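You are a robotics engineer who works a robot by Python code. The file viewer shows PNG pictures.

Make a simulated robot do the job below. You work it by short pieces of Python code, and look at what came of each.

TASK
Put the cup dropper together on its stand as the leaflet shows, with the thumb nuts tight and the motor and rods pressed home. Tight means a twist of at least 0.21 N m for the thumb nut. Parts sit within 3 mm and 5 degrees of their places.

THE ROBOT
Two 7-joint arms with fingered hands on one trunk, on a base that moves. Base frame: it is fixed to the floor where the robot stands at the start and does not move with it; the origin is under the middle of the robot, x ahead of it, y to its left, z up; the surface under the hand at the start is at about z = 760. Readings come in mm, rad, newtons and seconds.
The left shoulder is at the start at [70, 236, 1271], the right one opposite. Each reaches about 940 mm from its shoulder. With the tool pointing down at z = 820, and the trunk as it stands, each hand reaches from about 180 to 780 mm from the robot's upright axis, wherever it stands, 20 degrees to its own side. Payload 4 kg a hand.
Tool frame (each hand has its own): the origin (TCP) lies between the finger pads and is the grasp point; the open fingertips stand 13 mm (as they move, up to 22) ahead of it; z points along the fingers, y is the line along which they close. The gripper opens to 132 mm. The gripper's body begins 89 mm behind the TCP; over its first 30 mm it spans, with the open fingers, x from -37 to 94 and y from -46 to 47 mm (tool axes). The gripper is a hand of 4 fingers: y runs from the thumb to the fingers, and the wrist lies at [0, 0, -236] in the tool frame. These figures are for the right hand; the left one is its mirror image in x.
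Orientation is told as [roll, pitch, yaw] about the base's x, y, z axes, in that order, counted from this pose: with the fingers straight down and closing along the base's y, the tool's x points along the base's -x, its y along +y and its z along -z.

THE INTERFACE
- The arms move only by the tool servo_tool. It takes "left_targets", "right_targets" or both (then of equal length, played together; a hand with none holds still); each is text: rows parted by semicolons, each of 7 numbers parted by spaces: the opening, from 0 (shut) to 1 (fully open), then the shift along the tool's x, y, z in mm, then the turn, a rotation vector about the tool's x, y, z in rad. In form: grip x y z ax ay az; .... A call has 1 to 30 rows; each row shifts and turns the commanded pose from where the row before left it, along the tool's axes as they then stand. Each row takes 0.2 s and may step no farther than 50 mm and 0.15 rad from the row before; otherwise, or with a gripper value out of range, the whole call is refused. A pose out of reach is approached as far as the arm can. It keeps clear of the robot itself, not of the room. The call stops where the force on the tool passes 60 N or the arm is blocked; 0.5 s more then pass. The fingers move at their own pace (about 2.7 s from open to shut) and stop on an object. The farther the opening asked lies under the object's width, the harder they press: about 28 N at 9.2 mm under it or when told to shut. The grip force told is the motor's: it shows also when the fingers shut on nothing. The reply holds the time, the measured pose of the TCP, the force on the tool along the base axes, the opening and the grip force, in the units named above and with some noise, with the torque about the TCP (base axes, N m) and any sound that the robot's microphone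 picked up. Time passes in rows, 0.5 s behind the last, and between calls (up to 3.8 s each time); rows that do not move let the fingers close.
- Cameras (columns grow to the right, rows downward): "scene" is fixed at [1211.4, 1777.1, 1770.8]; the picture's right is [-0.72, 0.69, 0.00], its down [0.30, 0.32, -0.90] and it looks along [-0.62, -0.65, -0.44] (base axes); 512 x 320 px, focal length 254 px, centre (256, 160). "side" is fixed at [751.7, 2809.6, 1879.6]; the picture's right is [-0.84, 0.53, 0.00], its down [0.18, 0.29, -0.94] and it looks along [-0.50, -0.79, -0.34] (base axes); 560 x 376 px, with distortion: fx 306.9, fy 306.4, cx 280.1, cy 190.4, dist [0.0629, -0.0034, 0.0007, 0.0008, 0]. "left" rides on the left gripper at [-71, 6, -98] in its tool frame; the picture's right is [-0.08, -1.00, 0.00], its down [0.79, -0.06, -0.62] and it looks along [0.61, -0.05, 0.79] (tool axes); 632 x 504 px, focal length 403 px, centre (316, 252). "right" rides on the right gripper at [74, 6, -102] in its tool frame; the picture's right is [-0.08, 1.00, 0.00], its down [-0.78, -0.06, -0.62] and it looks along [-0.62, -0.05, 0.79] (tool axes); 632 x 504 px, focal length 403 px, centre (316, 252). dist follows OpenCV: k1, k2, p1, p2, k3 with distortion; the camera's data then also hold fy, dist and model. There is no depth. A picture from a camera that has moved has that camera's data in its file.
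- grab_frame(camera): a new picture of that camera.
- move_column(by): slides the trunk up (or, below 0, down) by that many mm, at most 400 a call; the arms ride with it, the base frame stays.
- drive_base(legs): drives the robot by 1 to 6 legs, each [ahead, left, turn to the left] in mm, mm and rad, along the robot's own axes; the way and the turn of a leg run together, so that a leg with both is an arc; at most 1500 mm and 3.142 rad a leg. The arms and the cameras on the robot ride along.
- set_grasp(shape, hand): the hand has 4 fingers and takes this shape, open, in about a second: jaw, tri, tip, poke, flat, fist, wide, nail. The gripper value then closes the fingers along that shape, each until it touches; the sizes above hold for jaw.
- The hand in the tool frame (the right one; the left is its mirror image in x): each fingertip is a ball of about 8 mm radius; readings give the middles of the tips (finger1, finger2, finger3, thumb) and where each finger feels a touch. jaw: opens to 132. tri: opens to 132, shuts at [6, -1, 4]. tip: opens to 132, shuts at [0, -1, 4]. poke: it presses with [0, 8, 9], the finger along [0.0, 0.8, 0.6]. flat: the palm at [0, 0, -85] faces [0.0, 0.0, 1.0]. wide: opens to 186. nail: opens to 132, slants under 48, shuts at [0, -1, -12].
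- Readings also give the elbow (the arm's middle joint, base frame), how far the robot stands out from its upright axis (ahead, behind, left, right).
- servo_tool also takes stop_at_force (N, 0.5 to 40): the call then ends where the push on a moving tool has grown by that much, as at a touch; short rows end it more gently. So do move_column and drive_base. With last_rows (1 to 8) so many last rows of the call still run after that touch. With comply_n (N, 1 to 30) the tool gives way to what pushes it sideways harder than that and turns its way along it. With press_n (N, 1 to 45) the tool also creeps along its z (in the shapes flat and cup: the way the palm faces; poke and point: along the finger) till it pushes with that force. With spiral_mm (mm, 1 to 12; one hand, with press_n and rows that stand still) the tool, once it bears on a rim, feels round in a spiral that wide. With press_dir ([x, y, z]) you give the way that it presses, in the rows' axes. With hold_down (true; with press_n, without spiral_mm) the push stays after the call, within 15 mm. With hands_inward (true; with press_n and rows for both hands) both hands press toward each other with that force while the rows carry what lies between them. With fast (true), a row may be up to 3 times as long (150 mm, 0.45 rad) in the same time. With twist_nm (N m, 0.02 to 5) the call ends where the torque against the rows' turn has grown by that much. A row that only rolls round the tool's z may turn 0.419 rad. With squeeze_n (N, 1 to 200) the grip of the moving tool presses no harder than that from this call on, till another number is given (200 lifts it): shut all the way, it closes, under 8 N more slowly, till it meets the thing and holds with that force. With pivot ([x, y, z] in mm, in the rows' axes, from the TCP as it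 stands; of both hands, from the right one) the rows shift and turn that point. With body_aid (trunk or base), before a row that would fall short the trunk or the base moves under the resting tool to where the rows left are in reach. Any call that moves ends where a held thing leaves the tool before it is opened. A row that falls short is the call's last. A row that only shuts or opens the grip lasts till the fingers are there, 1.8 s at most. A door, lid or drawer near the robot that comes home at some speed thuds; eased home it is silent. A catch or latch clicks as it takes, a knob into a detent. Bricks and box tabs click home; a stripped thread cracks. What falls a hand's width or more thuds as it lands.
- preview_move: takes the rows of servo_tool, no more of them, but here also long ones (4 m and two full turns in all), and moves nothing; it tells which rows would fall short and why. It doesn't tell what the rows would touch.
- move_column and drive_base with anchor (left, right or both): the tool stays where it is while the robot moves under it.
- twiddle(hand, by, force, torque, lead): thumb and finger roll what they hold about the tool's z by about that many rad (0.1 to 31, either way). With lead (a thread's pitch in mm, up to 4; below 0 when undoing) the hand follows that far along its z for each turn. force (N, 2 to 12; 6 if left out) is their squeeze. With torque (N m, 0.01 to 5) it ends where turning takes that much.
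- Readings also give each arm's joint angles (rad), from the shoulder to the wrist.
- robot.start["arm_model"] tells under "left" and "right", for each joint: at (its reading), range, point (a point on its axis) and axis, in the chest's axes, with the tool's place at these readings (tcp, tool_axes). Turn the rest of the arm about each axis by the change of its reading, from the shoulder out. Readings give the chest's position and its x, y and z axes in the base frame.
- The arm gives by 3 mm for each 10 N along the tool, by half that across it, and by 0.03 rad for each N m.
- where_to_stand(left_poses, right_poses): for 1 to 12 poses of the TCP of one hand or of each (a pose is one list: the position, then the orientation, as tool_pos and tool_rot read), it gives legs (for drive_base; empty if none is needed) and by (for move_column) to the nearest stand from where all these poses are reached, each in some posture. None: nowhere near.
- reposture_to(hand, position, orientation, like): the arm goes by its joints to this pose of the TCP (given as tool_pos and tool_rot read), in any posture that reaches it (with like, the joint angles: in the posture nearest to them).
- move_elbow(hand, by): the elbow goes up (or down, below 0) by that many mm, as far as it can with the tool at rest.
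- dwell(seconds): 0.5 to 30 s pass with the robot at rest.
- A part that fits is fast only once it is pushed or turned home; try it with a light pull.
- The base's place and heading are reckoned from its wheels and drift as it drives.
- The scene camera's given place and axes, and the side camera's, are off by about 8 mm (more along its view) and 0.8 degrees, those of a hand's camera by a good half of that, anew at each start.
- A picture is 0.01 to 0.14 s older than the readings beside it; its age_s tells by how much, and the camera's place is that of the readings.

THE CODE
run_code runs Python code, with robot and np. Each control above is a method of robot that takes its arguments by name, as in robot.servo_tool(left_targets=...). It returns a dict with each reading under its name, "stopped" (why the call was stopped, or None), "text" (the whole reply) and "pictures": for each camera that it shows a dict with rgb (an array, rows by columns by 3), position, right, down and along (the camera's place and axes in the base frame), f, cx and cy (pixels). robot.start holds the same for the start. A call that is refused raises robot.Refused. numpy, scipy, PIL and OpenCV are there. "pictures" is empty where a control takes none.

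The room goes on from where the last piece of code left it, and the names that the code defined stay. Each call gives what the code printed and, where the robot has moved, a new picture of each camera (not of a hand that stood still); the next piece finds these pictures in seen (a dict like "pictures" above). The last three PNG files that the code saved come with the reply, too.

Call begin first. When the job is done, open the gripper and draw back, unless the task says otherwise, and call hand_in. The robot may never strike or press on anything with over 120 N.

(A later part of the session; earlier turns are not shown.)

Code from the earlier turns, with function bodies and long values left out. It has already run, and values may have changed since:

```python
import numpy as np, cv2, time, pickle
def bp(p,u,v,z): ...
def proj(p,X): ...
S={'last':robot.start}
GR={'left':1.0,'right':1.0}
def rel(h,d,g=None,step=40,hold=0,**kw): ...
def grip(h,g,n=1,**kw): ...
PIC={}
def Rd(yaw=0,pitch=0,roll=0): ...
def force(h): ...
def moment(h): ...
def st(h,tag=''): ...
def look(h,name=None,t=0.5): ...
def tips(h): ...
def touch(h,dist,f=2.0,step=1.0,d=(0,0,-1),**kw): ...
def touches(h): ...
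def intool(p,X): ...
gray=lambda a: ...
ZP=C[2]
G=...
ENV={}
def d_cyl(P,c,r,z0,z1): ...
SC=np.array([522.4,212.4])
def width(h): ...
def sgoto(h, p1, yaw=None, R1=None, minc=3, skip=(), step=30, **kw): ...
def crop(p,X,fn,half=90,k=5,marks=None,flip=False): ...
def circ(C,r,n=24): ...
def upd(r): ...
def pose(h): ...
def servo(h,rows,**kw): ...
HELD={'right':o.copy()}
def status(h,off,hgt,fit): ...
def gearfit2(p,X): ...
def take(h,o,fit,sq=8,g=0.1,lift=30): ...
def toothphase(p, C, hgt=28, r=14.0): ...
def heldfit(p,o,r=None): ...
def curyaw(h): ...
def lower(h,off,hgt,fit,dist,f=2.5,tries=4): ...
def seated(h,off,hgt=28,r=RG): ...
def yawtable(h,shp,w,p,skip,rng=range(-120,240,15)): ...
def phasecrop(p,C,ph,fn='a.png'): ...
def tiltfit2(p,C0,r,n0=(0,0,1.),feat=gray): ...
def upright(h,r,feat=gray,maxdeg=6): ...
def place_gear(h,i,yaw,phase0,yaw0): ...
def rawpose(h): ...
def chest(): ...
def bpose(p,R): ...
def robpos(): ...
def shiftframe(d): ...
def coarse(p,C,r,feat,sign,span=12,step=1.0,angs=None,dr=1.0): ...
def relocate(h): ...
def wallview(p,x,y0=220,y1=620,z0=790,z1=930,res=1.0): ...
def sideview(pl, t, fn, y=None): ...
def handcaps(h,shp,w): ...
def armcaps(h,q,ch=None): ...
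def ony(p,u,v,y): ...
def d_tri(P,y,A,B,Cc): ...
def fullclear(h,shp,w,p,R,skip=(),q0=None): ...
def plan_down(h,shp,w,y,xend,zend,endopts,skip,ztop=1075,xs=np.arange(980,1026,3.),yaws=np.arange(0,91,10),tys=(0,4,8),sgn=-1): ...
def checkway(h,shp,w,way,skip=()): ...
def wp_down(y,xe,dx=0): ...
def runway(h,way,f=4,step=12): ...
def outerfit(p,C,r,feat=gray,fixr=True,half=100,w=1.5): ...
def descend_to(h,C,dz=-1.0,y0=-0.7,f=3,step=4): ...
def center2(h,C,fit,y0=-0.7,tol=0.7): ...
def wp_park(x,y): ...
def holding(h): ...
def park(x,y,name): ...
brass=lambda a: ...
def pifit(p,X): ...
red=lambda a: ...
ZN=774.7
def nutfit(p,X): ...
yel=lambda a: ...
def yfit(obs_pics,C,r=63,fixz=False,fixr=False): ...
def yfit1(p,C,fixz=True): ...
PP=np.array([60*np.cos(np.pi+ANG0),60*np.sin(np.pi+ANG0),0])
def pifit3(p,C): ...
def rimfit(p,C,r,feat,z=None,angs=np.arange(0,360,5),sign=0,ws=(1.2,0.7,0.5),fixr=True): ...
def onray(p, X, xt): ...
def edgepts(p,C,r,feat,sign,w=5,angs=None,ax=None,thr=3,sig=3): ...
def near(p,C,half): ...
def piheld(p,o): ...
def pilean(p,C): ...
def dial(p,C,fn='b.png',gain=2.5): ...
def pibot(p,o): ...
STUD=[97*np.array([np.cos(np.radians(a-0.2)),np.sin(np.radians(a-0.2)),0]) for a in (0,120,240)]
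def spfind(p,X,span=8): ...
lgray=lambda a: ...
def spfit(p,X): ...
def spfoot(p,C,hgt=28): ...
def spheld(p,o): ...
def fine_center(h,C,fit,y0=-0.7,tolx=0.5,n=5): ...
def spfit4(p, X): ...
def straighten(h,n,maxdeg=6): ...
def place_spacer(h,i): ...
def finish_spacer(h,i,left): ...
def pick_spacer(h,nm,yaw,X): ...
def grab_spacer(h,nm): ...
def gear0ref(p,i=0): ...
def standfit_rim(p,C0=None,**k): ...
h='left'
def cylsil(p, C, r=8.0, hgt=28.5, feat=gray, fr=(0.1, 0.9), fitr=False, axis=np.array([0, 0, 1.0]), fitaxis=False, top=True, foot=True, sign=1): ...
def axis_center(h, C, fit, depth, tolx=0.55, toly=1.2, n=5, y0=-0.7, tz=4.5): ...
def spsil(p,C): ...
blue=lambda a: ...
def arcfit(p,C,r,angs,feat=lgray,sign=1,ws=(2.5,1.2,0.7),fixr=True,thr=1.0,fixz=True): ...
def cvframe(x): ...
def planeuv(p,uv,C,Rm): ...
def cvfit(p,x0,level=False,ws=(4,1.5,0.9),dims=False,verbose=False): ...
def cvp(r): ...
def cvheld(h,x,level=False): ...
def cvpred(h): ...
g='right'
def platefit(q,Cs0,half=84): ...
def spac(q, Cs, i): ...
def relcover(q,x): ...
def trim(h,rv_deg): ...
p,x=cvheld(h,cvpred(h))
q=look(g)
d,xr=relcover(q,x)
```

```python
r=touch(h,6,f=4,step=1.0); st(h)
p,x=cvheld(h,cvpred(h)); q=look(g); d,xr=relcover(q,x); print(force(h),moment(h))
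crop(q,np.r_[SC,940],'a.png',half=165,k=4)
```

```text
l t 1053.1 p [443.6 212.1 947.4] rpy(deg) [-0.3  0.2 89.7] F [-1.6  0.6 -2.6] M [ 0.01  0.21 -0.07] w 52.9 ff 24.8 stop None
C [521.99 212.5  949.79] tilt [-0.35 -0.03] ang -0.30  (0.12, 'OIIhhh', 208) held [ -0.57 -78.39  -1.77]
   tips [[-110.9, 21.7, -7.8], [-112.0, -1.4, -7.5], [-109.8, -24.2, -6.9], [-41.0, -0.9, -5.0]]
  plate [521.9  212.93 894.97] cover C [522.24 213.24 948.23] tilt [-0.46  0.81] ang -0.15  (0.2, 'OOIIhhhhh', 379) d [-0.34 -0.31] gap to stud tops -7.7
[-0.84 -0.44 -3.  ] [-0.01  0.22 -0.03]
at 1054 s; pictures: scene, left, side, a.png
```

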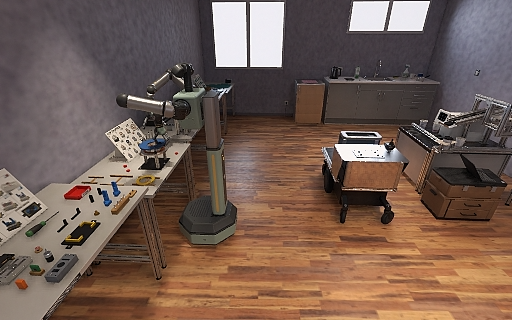

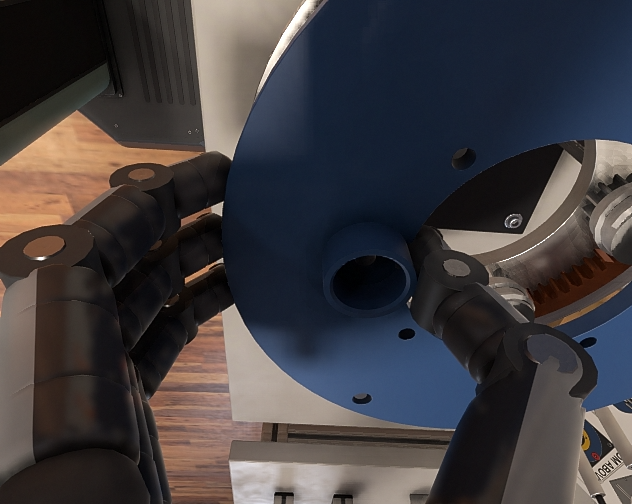

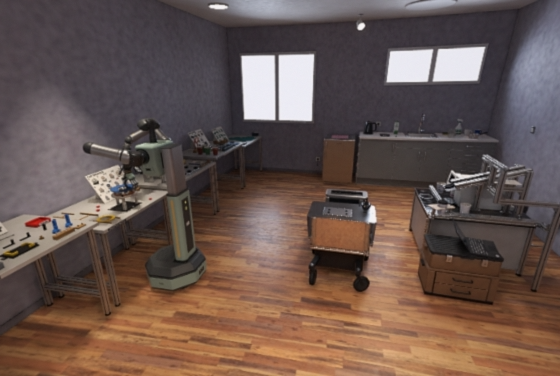

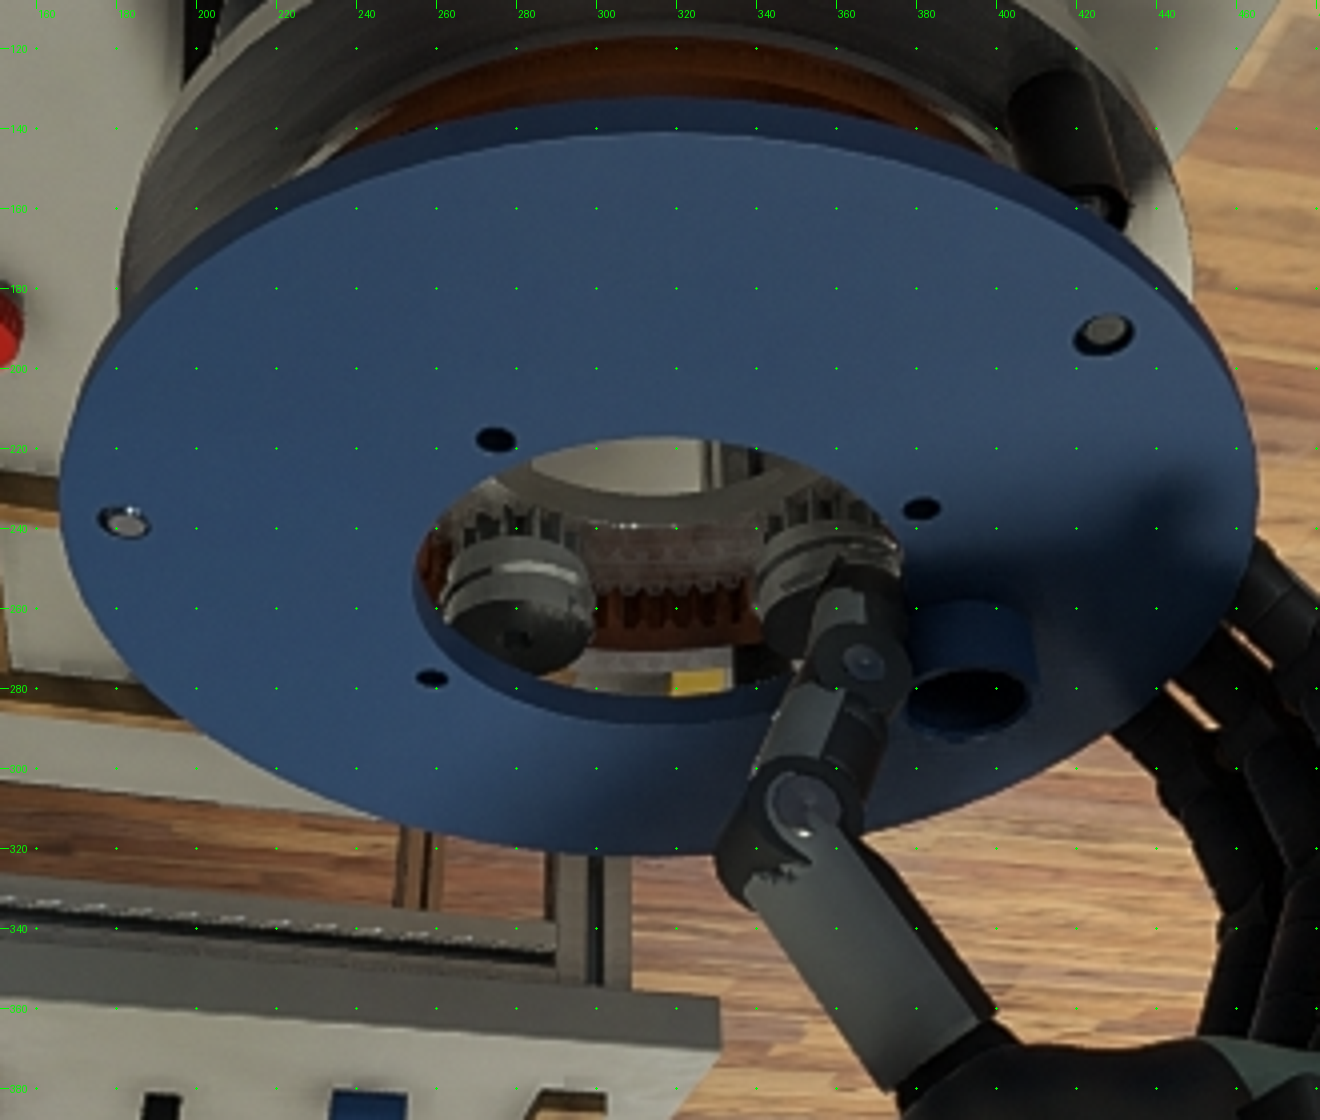

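```python
rel(h,[-0.3,0,0],hold=0)
r=touch(h,18,f=5,step=1.2); st(h)
p,x=cvheld(h,cvpred(h)); q=look(g); d,xr=relcover(q,x); print(force(h),moment(h),'top over plate',-d[2])
crop(q,np.r_[SC,930],'a.png',half=165,k=4)
```

```text
l t 1058.1 p [443.2 212.2 929.4] rpy(deg) [-0.6  0.1 89.8] F [-0.2  0.8  2.1] M [ 0.06  0.07 -0.03] w 52.8 ff 24.6 stop None
C [521.62 212.64 932.36] tilt [ 0.04 -0.36] ang -0.14  (0.12, 'OIIhh', 182) held [ -0.55 -78.4   -2.2 ]
   tips [[-110.9, 22.0, -8.0], [-112.1, -1.1, -7.5], [-110.4, -23.3, -6.7], [-41.1, -0.8, -5.2]]
  plate [522.01 212.47 894.64] cover C [522.37 213.12 930.38] tilt [-0.39 -0.34] ang -0.56  (0.2, 'OOIIhhh', 313) d [-0.36 -0.65] gap to stud tops -25.3
[-0.09  0.92  0.  ] [ 0.03  0.06 -0.05] top over plate 35.74579812639104
at 1059 s; pictures: scene, left, side, a.png
```

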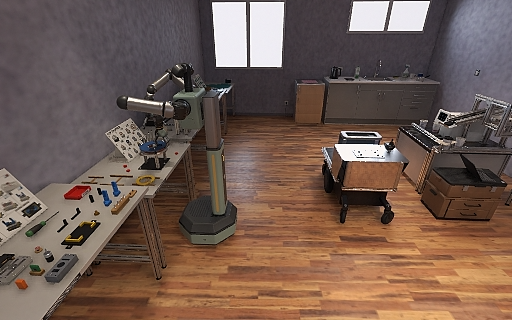

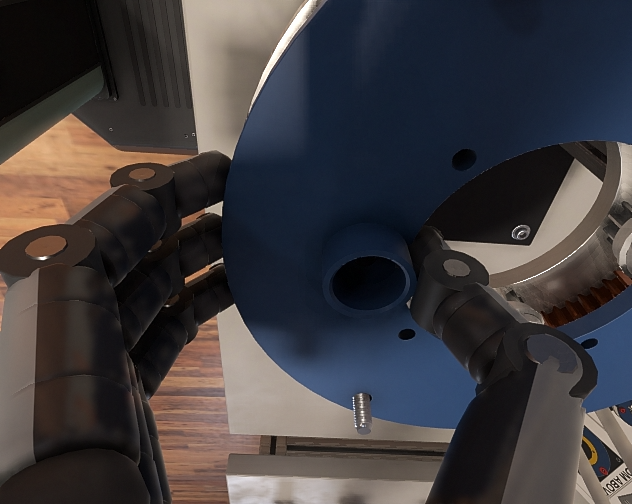

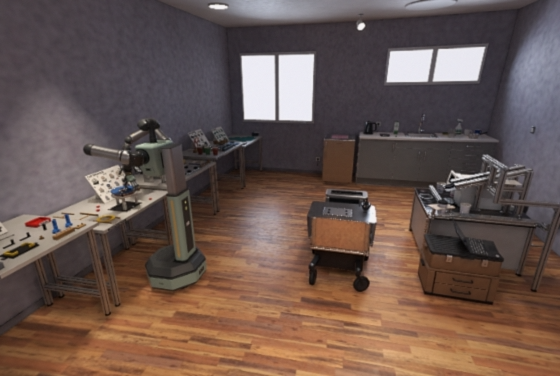

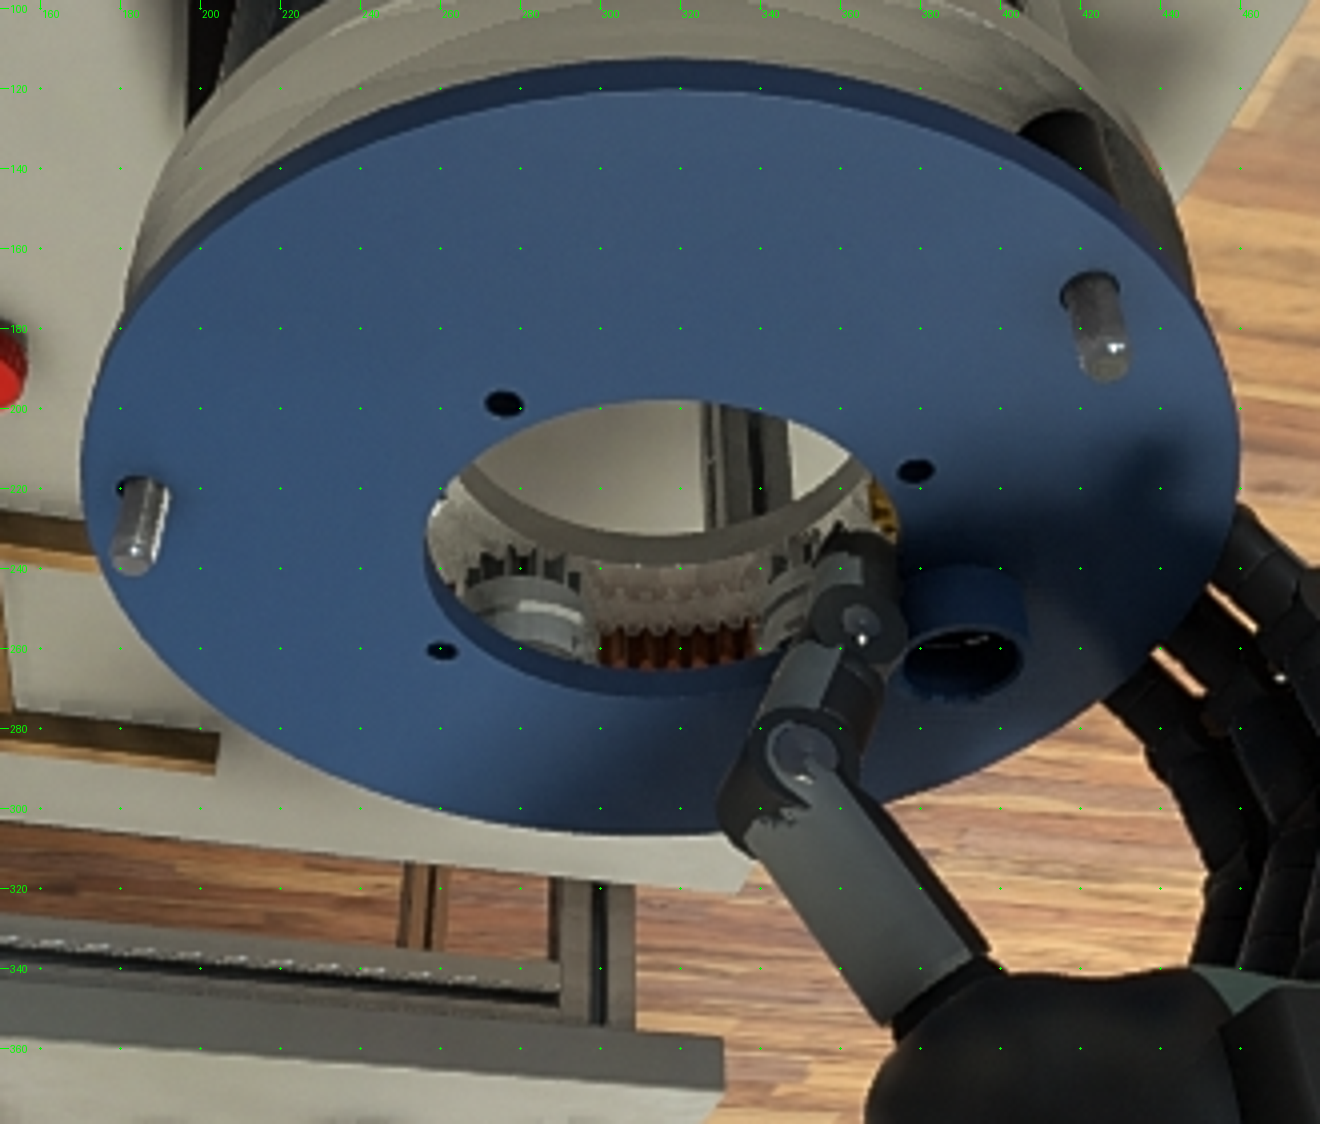

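```python
grip(h,76/132,5); st(h); print(touches(h))
r=rel(h,[0,0,60],step=6,stop_at_force=4); st(h)
ZC=ZP+36.6
ENV['cover']=(d_cyl,SC,108,ZP,ZC); ENV['boss']=(d_cyl,SC+PP[:2],15,ZP,ZC+15)
for i in range(3): ENV['stud%d'%i]=(d_cyl,SC+STUD[i][:2],4,ZP,ZP+53.5)
sgoto(h,[480,400,1030],100,step=25)
q=look(g,'cvR'); d,xr=relcover(q,xr); print('top over plate',-d[2])
crop(q,np.r_[SC,930],'a.png',half=165,k=4)
```

```text
l t 1061.8 p [443.4 212.  929.4] rpy(deg) [-0.7  0.1 89.9] F [-0.4  0.6  0.4] M [ 0.02  0.04 -0.01] w 76.4 ff 0.1 stop None
None
 l t 1064.7 p [444.  211.9 988.8] rpy(deg) [-0.7  0.2 89.9] F [0.1 0.1 0.3] M [ 0.04 -0.02  0.02] w 76.4 ff 0.1 stop None
  plate [522.23 211.86 894.02] cover C [522.31 212.51 930.17] tilt [-0.19 -0.15] ang -0.40  (0.18, 'OOIIhhhh', 369) d [-0.08 -0.66] gap to stud tops -24.9
top over plate 36.14745289245491
at 1068 s; pictures: scene, left, side, a.png
```

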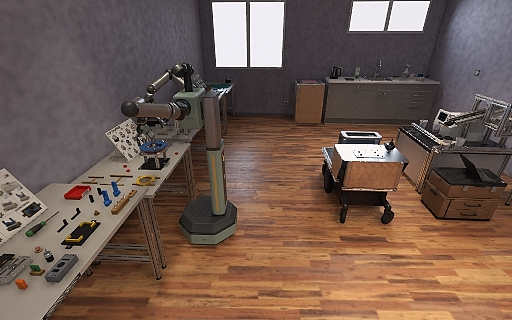

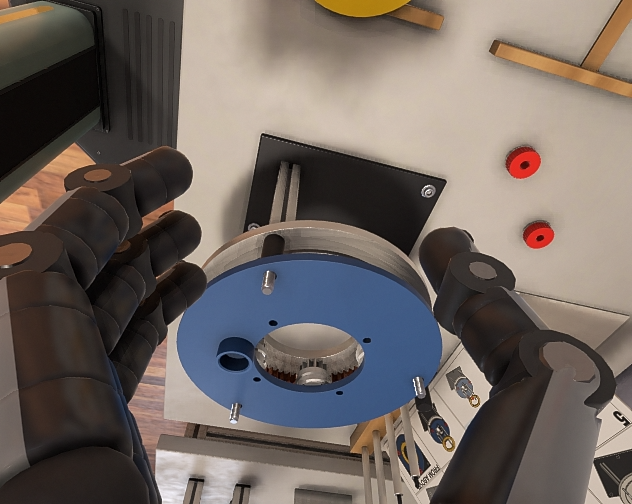

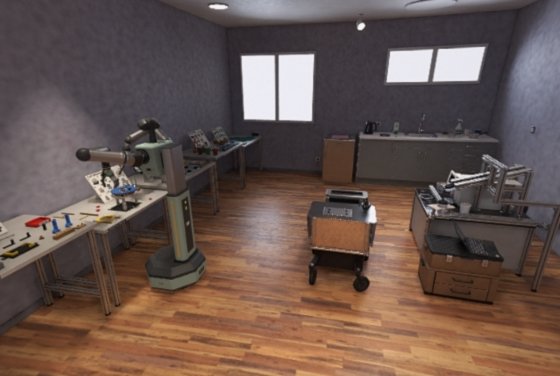

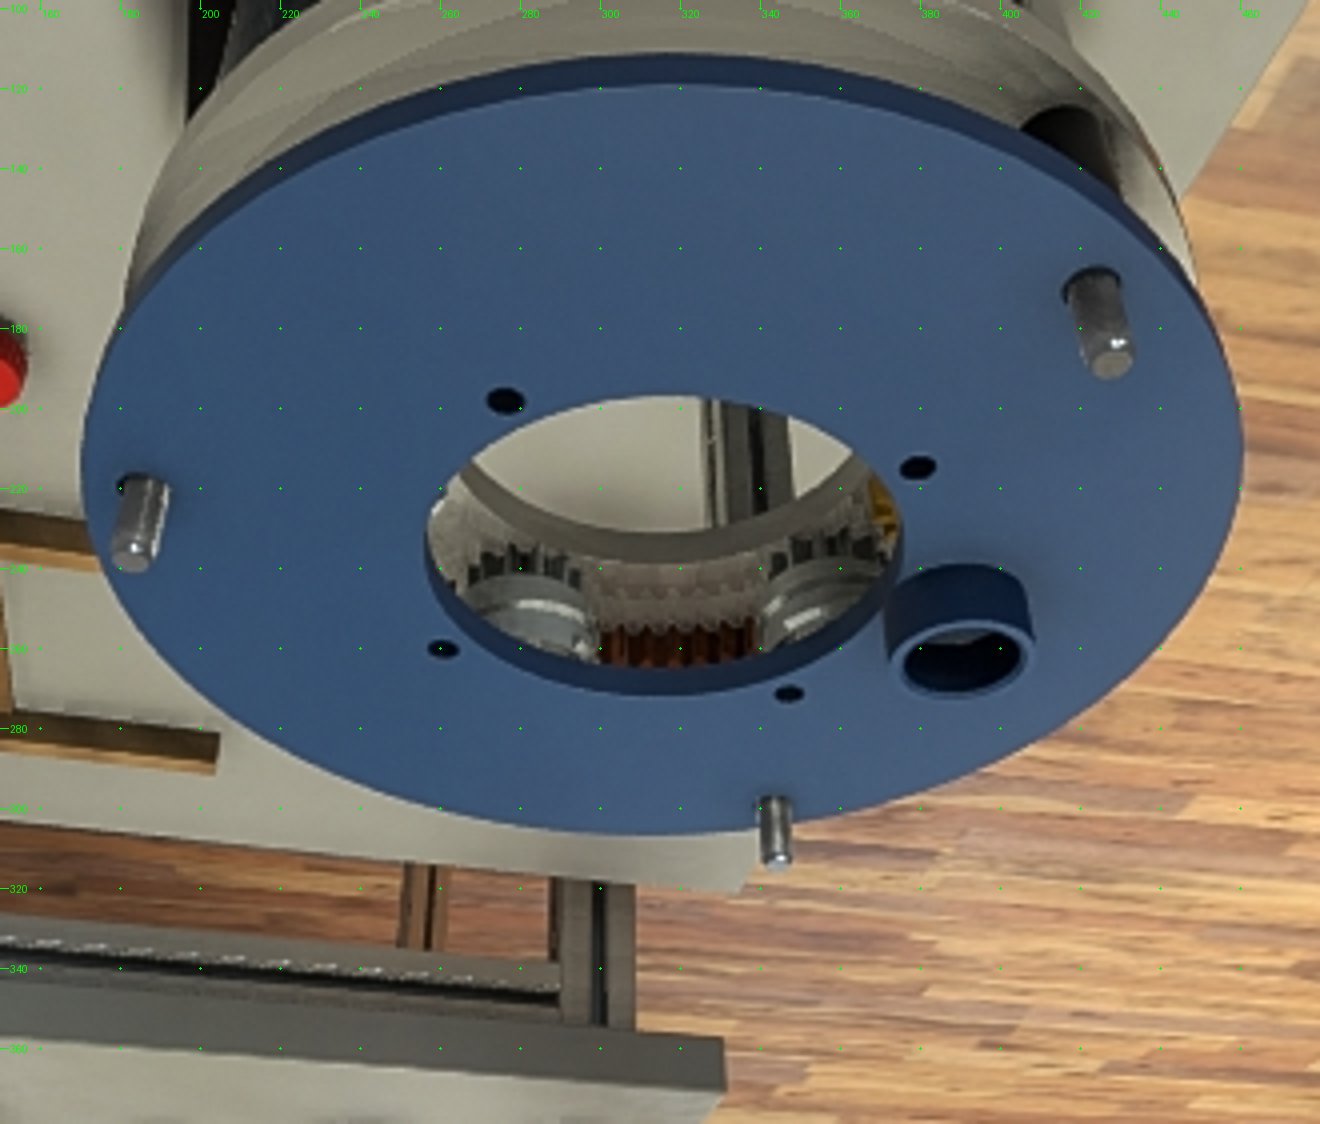

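```python
ZC=ZP+36.3
h='right'
pl=look('left'); 
for nm,X in (('nutA',[764,284,ZN]),('nutB',[703,355,ZN])):
    C,sc=coarse(pl,np.array(X,float),14,red,-1); C,e=nutfit(pl,C); G[nm]=C; print(nm,C,e); ENV[nm]=(d_cyl,C[:2],14,760,776)
ENV['n0']=(d_cyl,(415,17),14,760,776)
print(yawtable(h,'tip+',38,[415,17,ZN],('n0','table'),range(0,200,15)))
sgoto(h,[450,17,1000],90,step=25); grip(h,40/132,1)
sgoto(h,[415,17,900],90,step=25); sgoto(h,[415,17,800],90,step=15)
p=look(h,'n0'); C,sc=coarse(p,np.array([415,17,ZN]),14,red,-1); print(C,sc)
print(arcfit(p,C,14,near(p,C,100)+180,feat=red,sign=-1,fixr=False)); crop(p,C,'a.png',half=60,k=7,marks=circ(C,14,12))
```

```text
nutA [763.38 287.04 774.7 ] 0.14
nutB [698.58 361.2  774.7 ] 0.17
[(0, 11), (15, 30), (30, 53), (45, 60), (60, 58), (75, 59), (90, 65), (105, 66), (120, 62), (135, 55), (150, 52), (165, 54), (180, 61), (195, 50)]
  [msg] right hand out of reach, approached as far as the arm can: row 6 (row 6: joint 4 at its end (1 is at the shoulder); short by 10.0 mm and 0.035 rad)
OFF BY 11.610609002364589 [ 2.11  0.58 -1.98  2.52 -1.14  0.19  0.29]
['chest position: [202.6, 4.1, 1276.6]', 'chest axes: [[0.6962, -0.7178, -0.0029], [0.7178, 0.6963, -0.0003], [0.0023, -0.0019, 1.0]]']
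  [msg] right hand out of reach, approached as far as the arm can: row 1 (row 1: joint 4, 5 at its end (1 is at the shoulder); short by 10.0 mm and 0.0 rad)
OFF BY 100.23847330317093 [ 1.75  0.64 -1.64  2.52 -1.46  0.11  0.29]
['chest position: [203.1, 5.3, 1279.7]', 'chest axes: [[0.6963, -0.7177, -0.0025], [0.7177, 0.6963, -0.0009], [0.0024, -0.0011, 1.0]]']
[415.   17.  774.7] 23.270837740903975
(array([414.59,  17.  , 774.7 ]), np.float64(14.559362878209335), np.float64(0.02573648622065683), 51)
at 1078 s; pictures: scene, right, side, a.png
```

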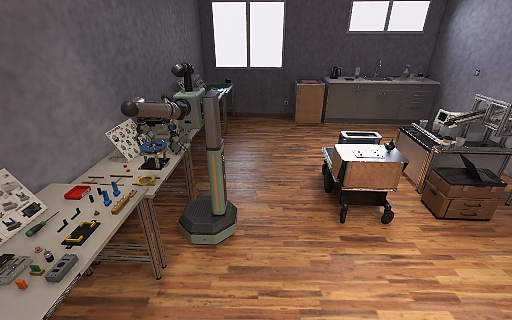

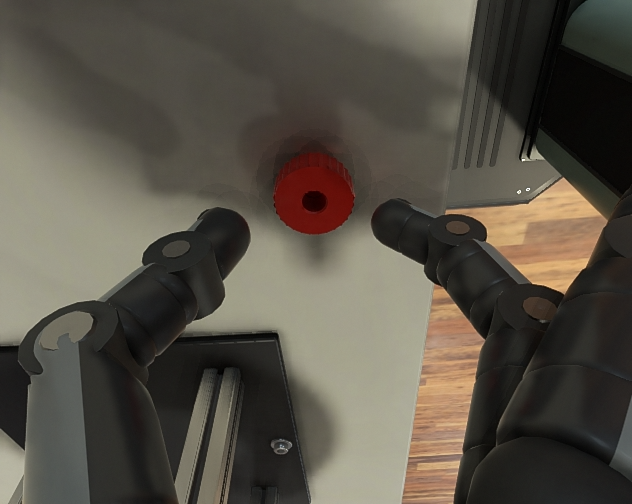

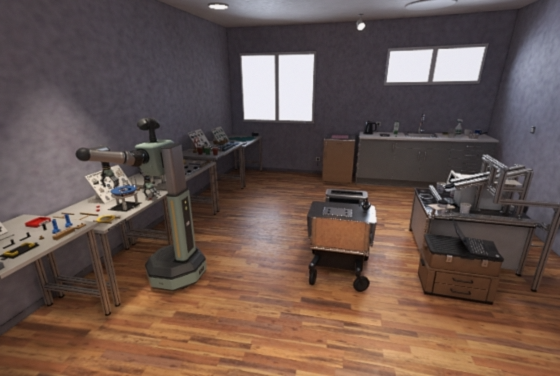

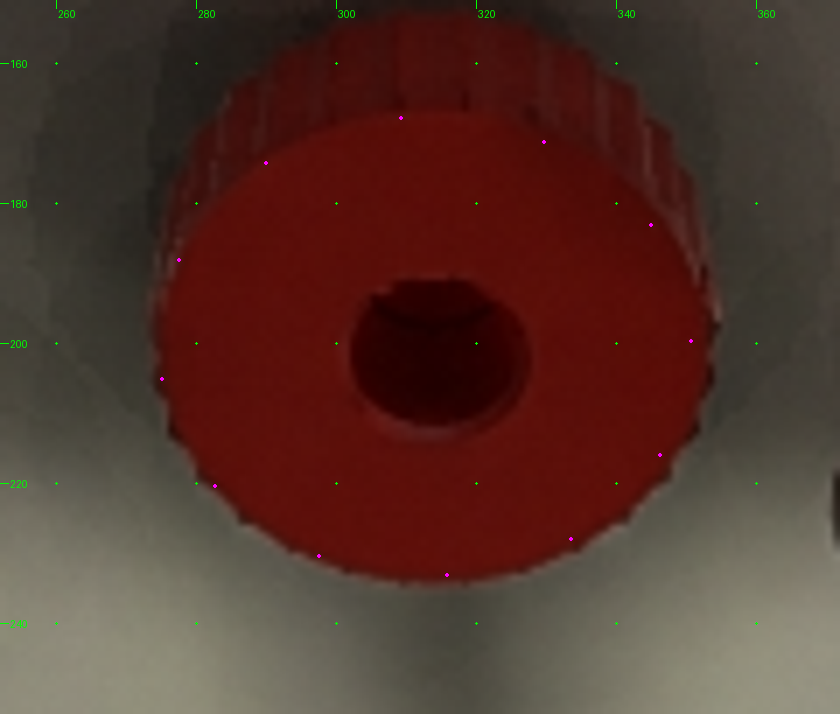

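```python
st(h)
nred=lambda a:100*(a[...,0]-a[...,1])/(a.mean(-1)+15)
def nutdims(p,C,z0=759.7):
    for zt in (772,774,776,778):
        C1=bp(p,*proj(p,C),zt)
        t_=arcfit(p,C1,14.4,near(p,C,80)+180,feat=nred,sign=-1,fixr=False); b_=arcfit(p,[t_[0][0],t_[0][1],z0],t_[1],near(p,C,60),feat=nred,sign=-1)
        ho=arcfit(p,t_[0],4.4,np.arange(0,360,10),feat=gray,sign=1,fixr=False,ws=(1.2,0.7))
        print(zt,t_[0],round(t_[1],2),'foot',(b_[0]-t_[0])[:2],round(b_[2],2),'hole',(ho[0]-t_[0])[:2],round(ho[1],2))
nutdims(p,C)
sgoto(h,[415,17,786],90,step=5,skip=('n0','table')); p=look(h,'n0b'); nutdims(p,C); crop(p,C,'a.png',half=60,k=7,marks=circ(C,14,12))
```

```text
r t 1077.7 p [415.4  16.4 797.7] rpy(deg) [ 0.1 -0.1 89.6] F [-0.1  0.5  0.3] M [-0.04 -0.02  0.02] w 40.5 ff 0.2 stop None
772 [414.73  18.56 772.  ] 14.84 foot [0.02 0.55] 0.09 hole [-0.32 -0.21] 4.7
774 [414.63  17.35 774.  ] 14.62 foot [0.03 1.53] 0.09 hole [-0.32 -0.21] 4.63
776 [414.52  16.13 776.  ] 14.39 foot [0.14 2.49] 0.08 hole [-0.31 -0.2 ] 4.56
778 [414.41  14.92 778.  ] 14.16 foot [0.26 3.44] 0.1 hole [-0.31 -0.2 ] 4.48
772 [413.85  18.33 772.  ] 14.83 foot [-0.01  0.55] 0.09 hole [-0.27 -0.29] 4.63
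774 [413.76  17.02 774.  ] 14.58 foot [0.02 1.6 ] 0.09 hole [-0.27 -0.28] 4.55
776 [413.67  15.71 776.  ] 14.34 foot [0.16 2.64] 0.12 hole [-0.26 -0.28] 4.48
778 [413.58  14.4  778.  ] 14.09 foot [0. 0.] 9.9 hole [-0.26 -0.27] 4.4
at 1079 s; pictures: scene, right, side, a.png
```

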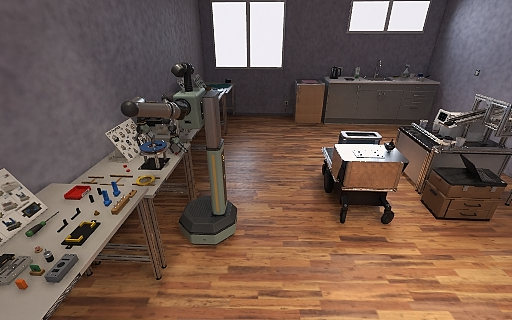

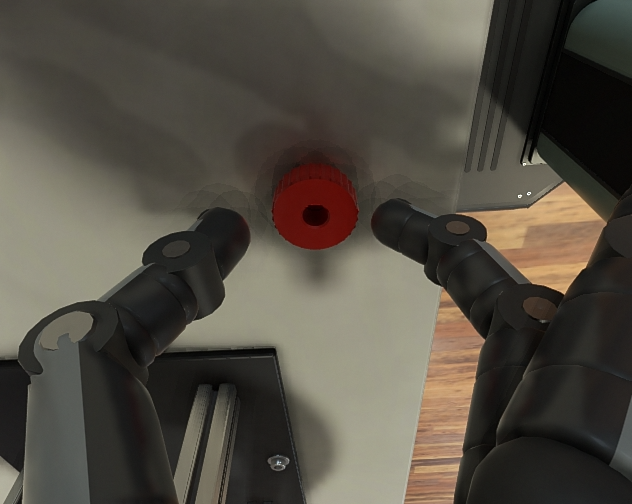

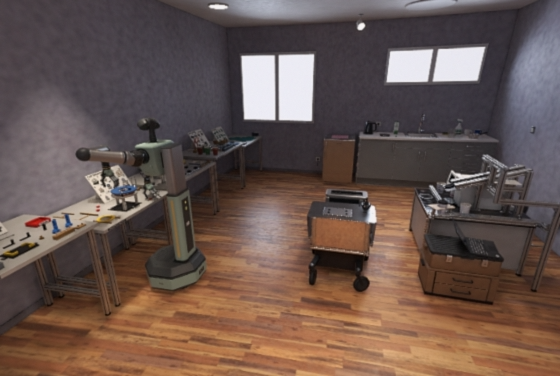

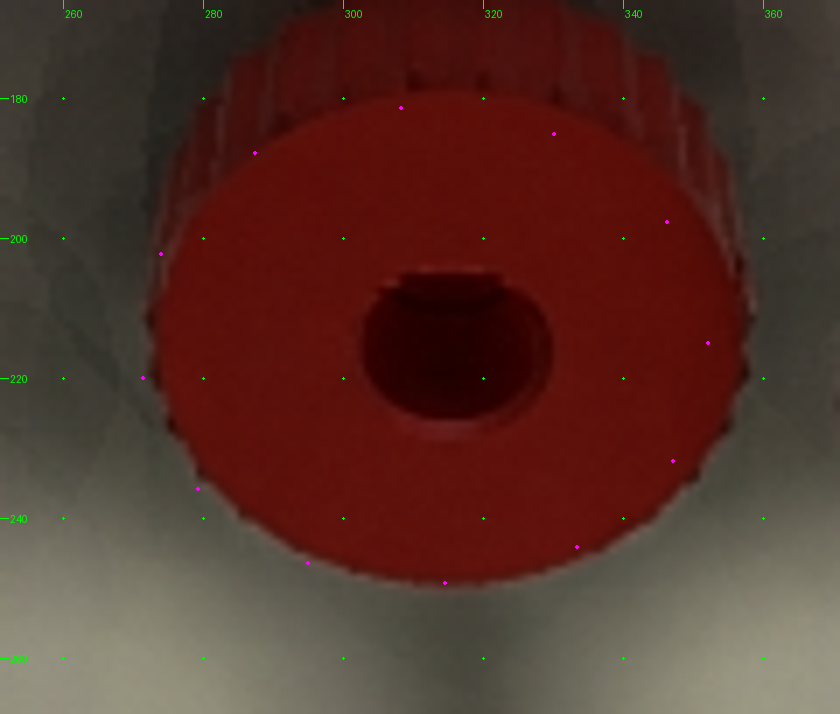

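```python
ZN=771.5; RN=14.9; HN=12.0
def nutfit(p,X):
    C,rr,e,n=arcfit(p,[X[0],X[1],X[2]],RN,near(p,X,75)+180,feat=nred,sign=-1,ws=(3,1.2,0.7)); return C,round(e,2)
def nutfit3(p,X):
    C,r,a,e,n=cylsil(p,X,r=RN,hgt=HN,feat=nred,sign=-1,fr=(0.2,0.8)); return C,(e,n)
C=bp(p,*proj(p,[413.85,18.33,772]),ZN); C,e=nutfit(p,C); print(C,e,nutfit3(p,C),nutfit3(PIC['n0'],C))
descend_to(h,C,dz=2.5)
p,C=axis_center(h,C,nutfit3,3.0); print(force(h)); o0=intool(p,C); print(o0)
crop(p,C,'a.png',half=100,k=4,marks=circ(C,RN,12))
```

```text
[413.88  18.65 771.5 ] 0.05 (array([413.72,  19.6 , 770.35]), (0.32, 64)) (array([414.65,  19.82, 770.22]), (0.29, 66))
  STOP: stopped in row 4 (right hand): the force on the tool changed by as muc
  C [414.94  18.21 773.9 ] off [ 0.85 -1.38 -0.  ] dz 0.3 (0.18, 52)
  C [415.52  20.47 770.29] off [-2.71 -0.62  0.  ] dz -3.5 (0.24, 61)
  C [414.8   19.83 769.09] off [-0.33  1.14 -0.  ] dz -1.9 (0.46, 66)
  C [414.86  19.51 767.87] off [ 0.06  0.64 -0.  ] dz -2.3 (0.31, 67)
  C [415.13  19.5  767.24] off [0.25 0.14 0.  ] dz -2.1 (0.44, 65)
[ 2.1  -2.57 22.  ]
[ 0.25 -0.56  3.61]
at 1087 s; pictures: scene, right, side, a.png
```

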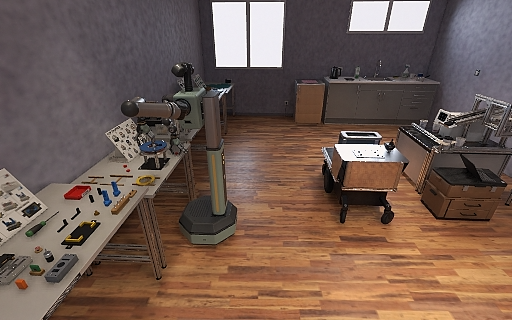

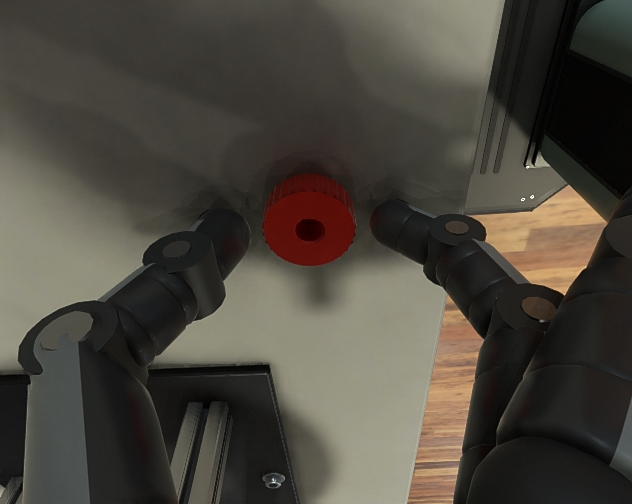

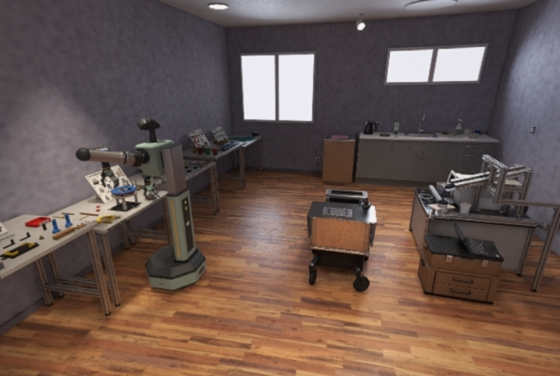

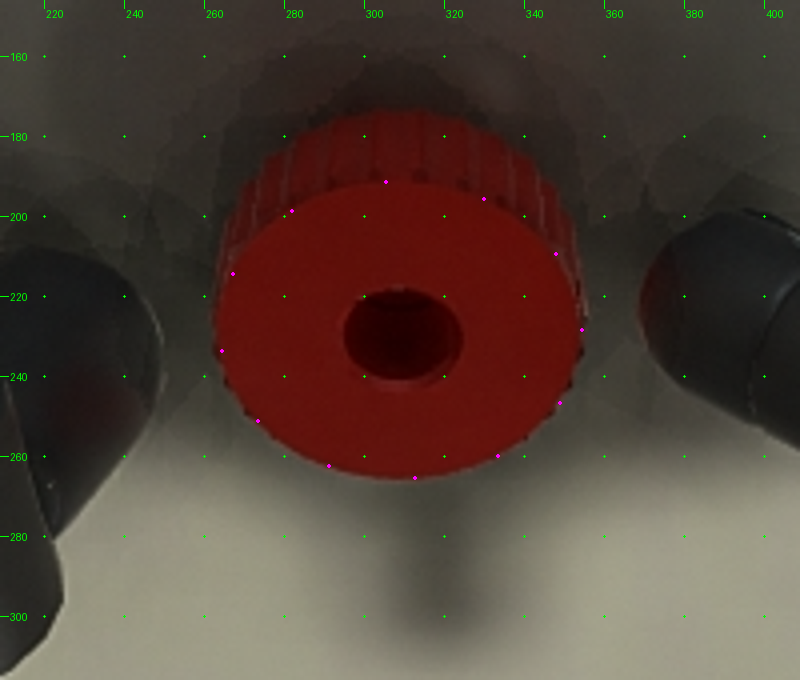

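```python
for i in range(6):
    rel(h,[0,0,2.0 if force(h)[2]>7 else 1.0],hold=2); print(pose(h)[0],force(h))
    if force(h)[2]<1.0: break
def axis_center(h,C,fit,depth,tolx=0.55,toly=1.2,n=5,y0=-0.7,tz=4.5,zmin=None):
    for i in range(n):
        p=look(h); C,e=fit(p,C); t,R=p['tool']; d=C-[0,0,depth]-(t+R@np.array([0,y0,tz])); o=R.T@np.r_[d[:2],0]; print('  C',C,'off',o,'dz %.1f'%d[2],e)
        if force(h)[2]>1.5: d[2]=0.7
        if abs(o[0])<tolx and abs(o[1])<toly and abs(d[2])<1.5: break
        rel(h,d*0.85,step=2,stop_at_force=3)
    return p,C
RN=14.6;HN=11.0
p=look(h); C,e=nutfit3(p,C+[0,-2,3]); print(C,e,intool(p,C),tips(h))
crop(p,C,'a.png',half=100,k=4,marks=circ(C,RN,12))
```

```text
[414.73  19.71 772.36] [ 2.14 -0.8  15.7 ]
[414.71  19.93 774.23] [ 2.48 -0.44  6.7 ]
[415.08  20.11 774.92] [ 2.56 -0.8   6.6 ]
[415.27  20.27 775.64] [ 1.  -0.4  3.9]
[415.12  20.37 776.16] [-0.35  0.06  1.9 ]
[415.09  20.46 776.52] [0.2  0.64 0.6 ]
[415.31  15.82 771.24] (0.11, 41) [ 4.63 -0.19  5.28] [[ 23.1 100.6  -9.7]
 [  0.5  28.    4.7]
 [-23.2 101.2 -11. ]
 [ -0.3 -29.2   3.3]]
at 1093 s; pictures: scene, side, a.png
```

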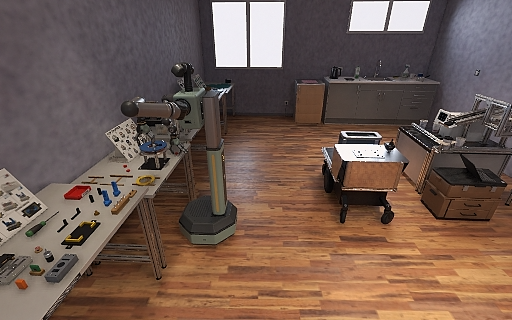

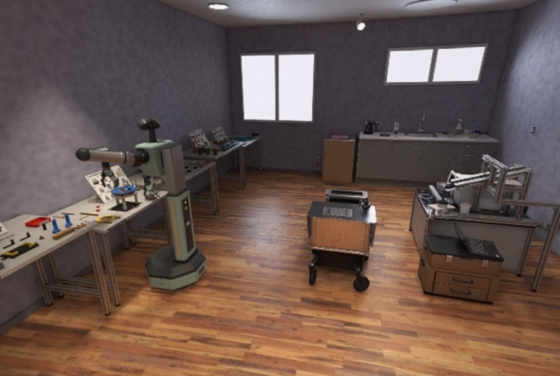

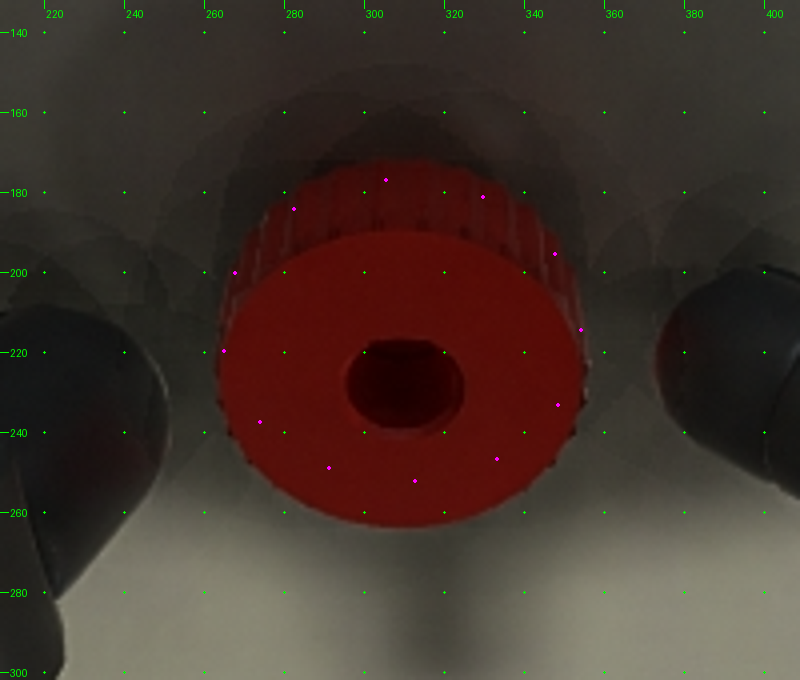

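```python
C=bp(p,309,227,774); C,e=nutfit3(p,C); print(C,e,intool(p,C))
for i in range(3):
    o=intool(p,C)
    if abs(o[0])<0.6 and abs(o[1]+0.7)<1.2: break
    d=p['tool'][1]@[o[0],o[1]+0.7,0]; rel(h,[d[0]*0.85,d[1]*0.85,0],step=1,stop_at_force=3); p=look(h); C,e=nutfit3(p,C); print(C,e,intool(p,C),force(h))
grip(h,0.12,4,squeeze_n=6)
T_=[];P_=[]
for i in range(6):
    upd(robot.dwell(seconds=0.5)); tc=touches(h); T_.append([tc[1],tc[3]]); P_.append(tips(h)[[1,3]])
print(np.mean(T_,0),np.mean(P_,0),width(h),force(h))
p=look(h); C,e=nutfit3(p,C); print(C,e,intool(p,C)); crop(p,C,'a.png',half=100,k=5,marks=circ(C,RN,12))
```

```text
code139:5: RuntimeWarning: invalid value encountered in arccos
  v=cam-C; vp=v-ax*(v@ax); D=np.linalg.norm(vp); e1=vp/D; e2=np.cross(ax,e1); a0=np.arccos(r/D); pts=[];nr=[]
[415.48  17.52 775.41] (0.36, 67) [ 2.94 -0.37  1.11]
[416.42  17.87 774.89] (0.28, 62) [-0.04 -2.07  1.79] [-0.02  0.99 -0.3 ]
[416.28  17.1  775.34] (0.32, 69) [ 0.73 -1.24  0.94] [0.21 0.08 0.1 ]
[415.79  17.55 774.69] (0.44, 73) [-0.19 -0.31  1.58] [-0.28 -0.29  0.4 ]
[[  0.78  12.92   4.63]
 [ -0.92 -14.98   2.77]] [[  0.4  18.4   4.8]
 [ -0.1 -22.2   2.6]] 26.2 [ 0.07 -0.07  0.8 ]
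[415.85  17.5  775.01] (0.39, 74) [-0.14 -0.37  1.25]
at 1102 s; pictures: scene, right, side, a.png
```

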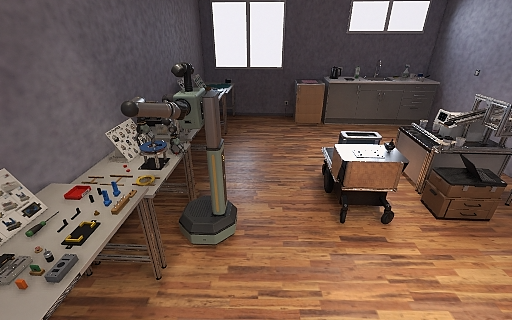

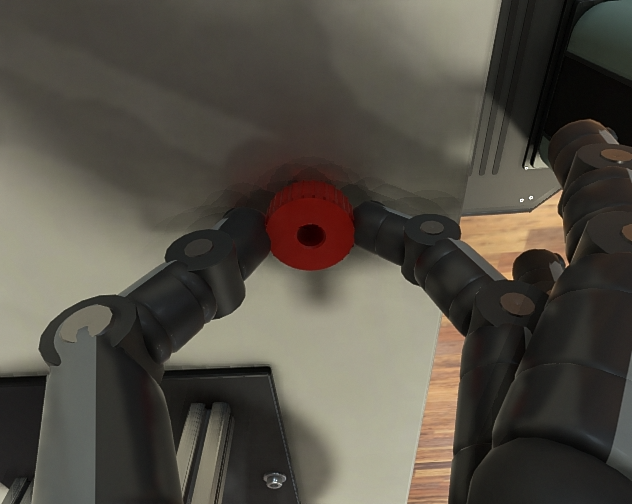

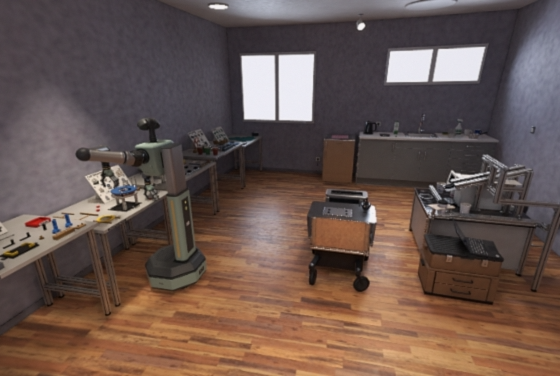

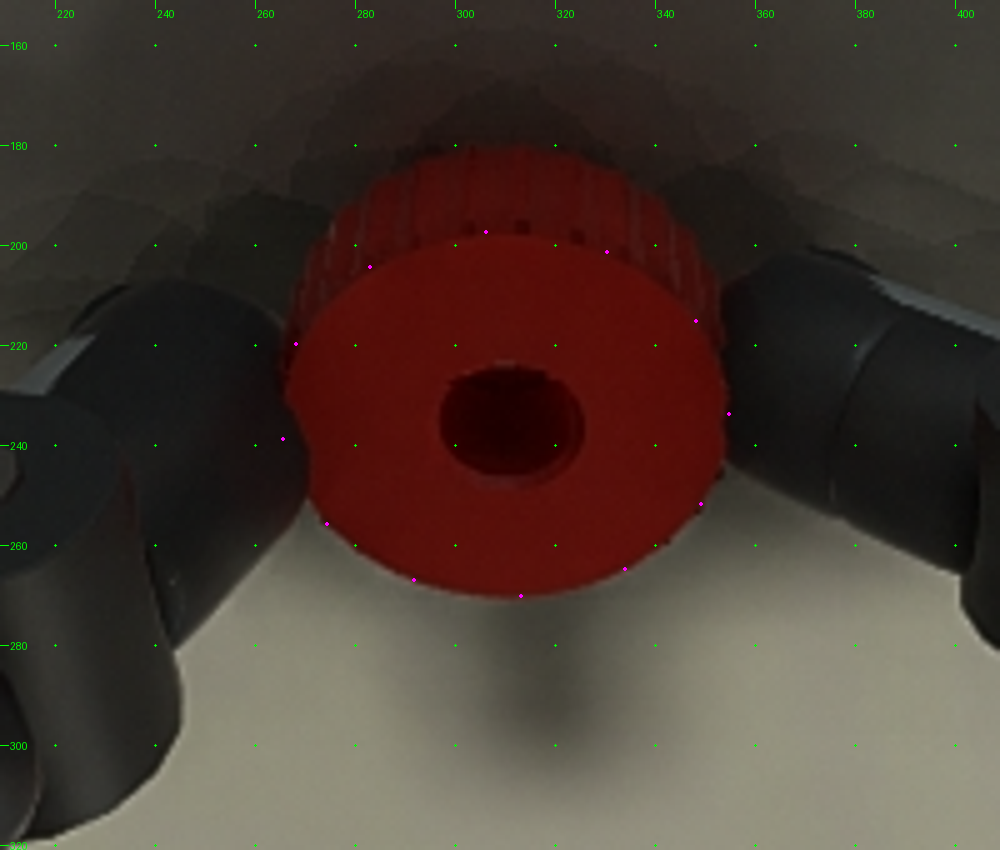

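```python
RN=14.35; HN=11.0
C,e=nutfit3(p,C); o0=intool(p,C); print(o0,e)
rel(h,[0,0,24],step=6); p=look(h)
def nutheld(p,o,fitaxis=True):
    t,R=p['tool']; C=t+R@o
    C,rr,e,n=arcfit(p,C,RN,near(p,C,62)+180,feat=nred,sign=-1,ws=(2.5,1.0,0.7))
    Cb,rr,e2,n=arcfit(p,C-[0,0,HN],RN,near(p,C,55),feat=nred,sign=-1,ws=(2.5,1.2,0.7)); S['n']=(C-Cb)/np.linalg.norm(C-Cb); S['Ct']=C
    print('   lean',np.degrees(S['n'][:2]).round(1),round(e,2),round(e2,2),n)
    return intool(p,C),e,np.array([Cb[0],Cb[1],C[2]])
print(nutheld(PIC['n0b'],intool(PIC['n0b'],bp(PIC['n0b'],315,215,775.5)))[0])
o,e,C=nutheld(p,o0); HELD[h]=o; print(o,touches(h)); ENV.pop('n0')
crop(p,C,'a.png',half=70,k=6,marks=np.vstack([circ(S['Ct'],RN,12),circ(C-[0,0,HN],RN,24)]))
way=[pose(h),([440,10,880],Rd(np.pi/2)),([490,30,985],Rd(np.pi/2)),([*(SC+STUD[2][:2]),985],Rd(np.pi/2)),([*(SC+STUD[2][:2]),945],Rd(np.pi/2))]
checkway(h,'tip+',28,way,skip=('stud2','table'))
```

```text
[ 0.92 -0.22 -0.26] (0.32, 74)
   lean [0.1 0. ] 0.04 0.05 28
[ 1.21  1.45 10.82]
   lean [-0.1 -2.3] 0.03 0.07 28
[ 1.05 -0.16 -0.26] [None, [0.4, 13.3, 4.4], None, [-0.3, -15.0, 2.8]]
[440, 10, 880] (62.2, 'cover') arm (169.4, 'stud2') 0.1 [ 1.73  0.53 -2.14  2.42 -1.13 -0.26  0.22] 0.1
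[490, 30, 985] (75.1, 'cover') arm (252.7, 'stud2') 0.1 [ 2.06  0.52 -2.06  2.38 -1.11  0.13  0.23] 0.13
[np.float64(473.60706517686714), np.float64(128.56534421049065), 985] (39.8, 'cover') arm (236.3, 'stud2') 0.0 [ 2.05  0.2  -1.97  2.26 -1.05  0.18  0.45] 0.25
[np.float64(473.60706517686714), np.float64(128.56534421049065), 945] (-0.2, 'cover') arm (196.3, 'stud2') 0.0 [ 1.94  0.18 -2.02  2.23 -1.06  0.07  0.42] 0.28
at 1104 s; pictures: scene, right, side, a.png
```

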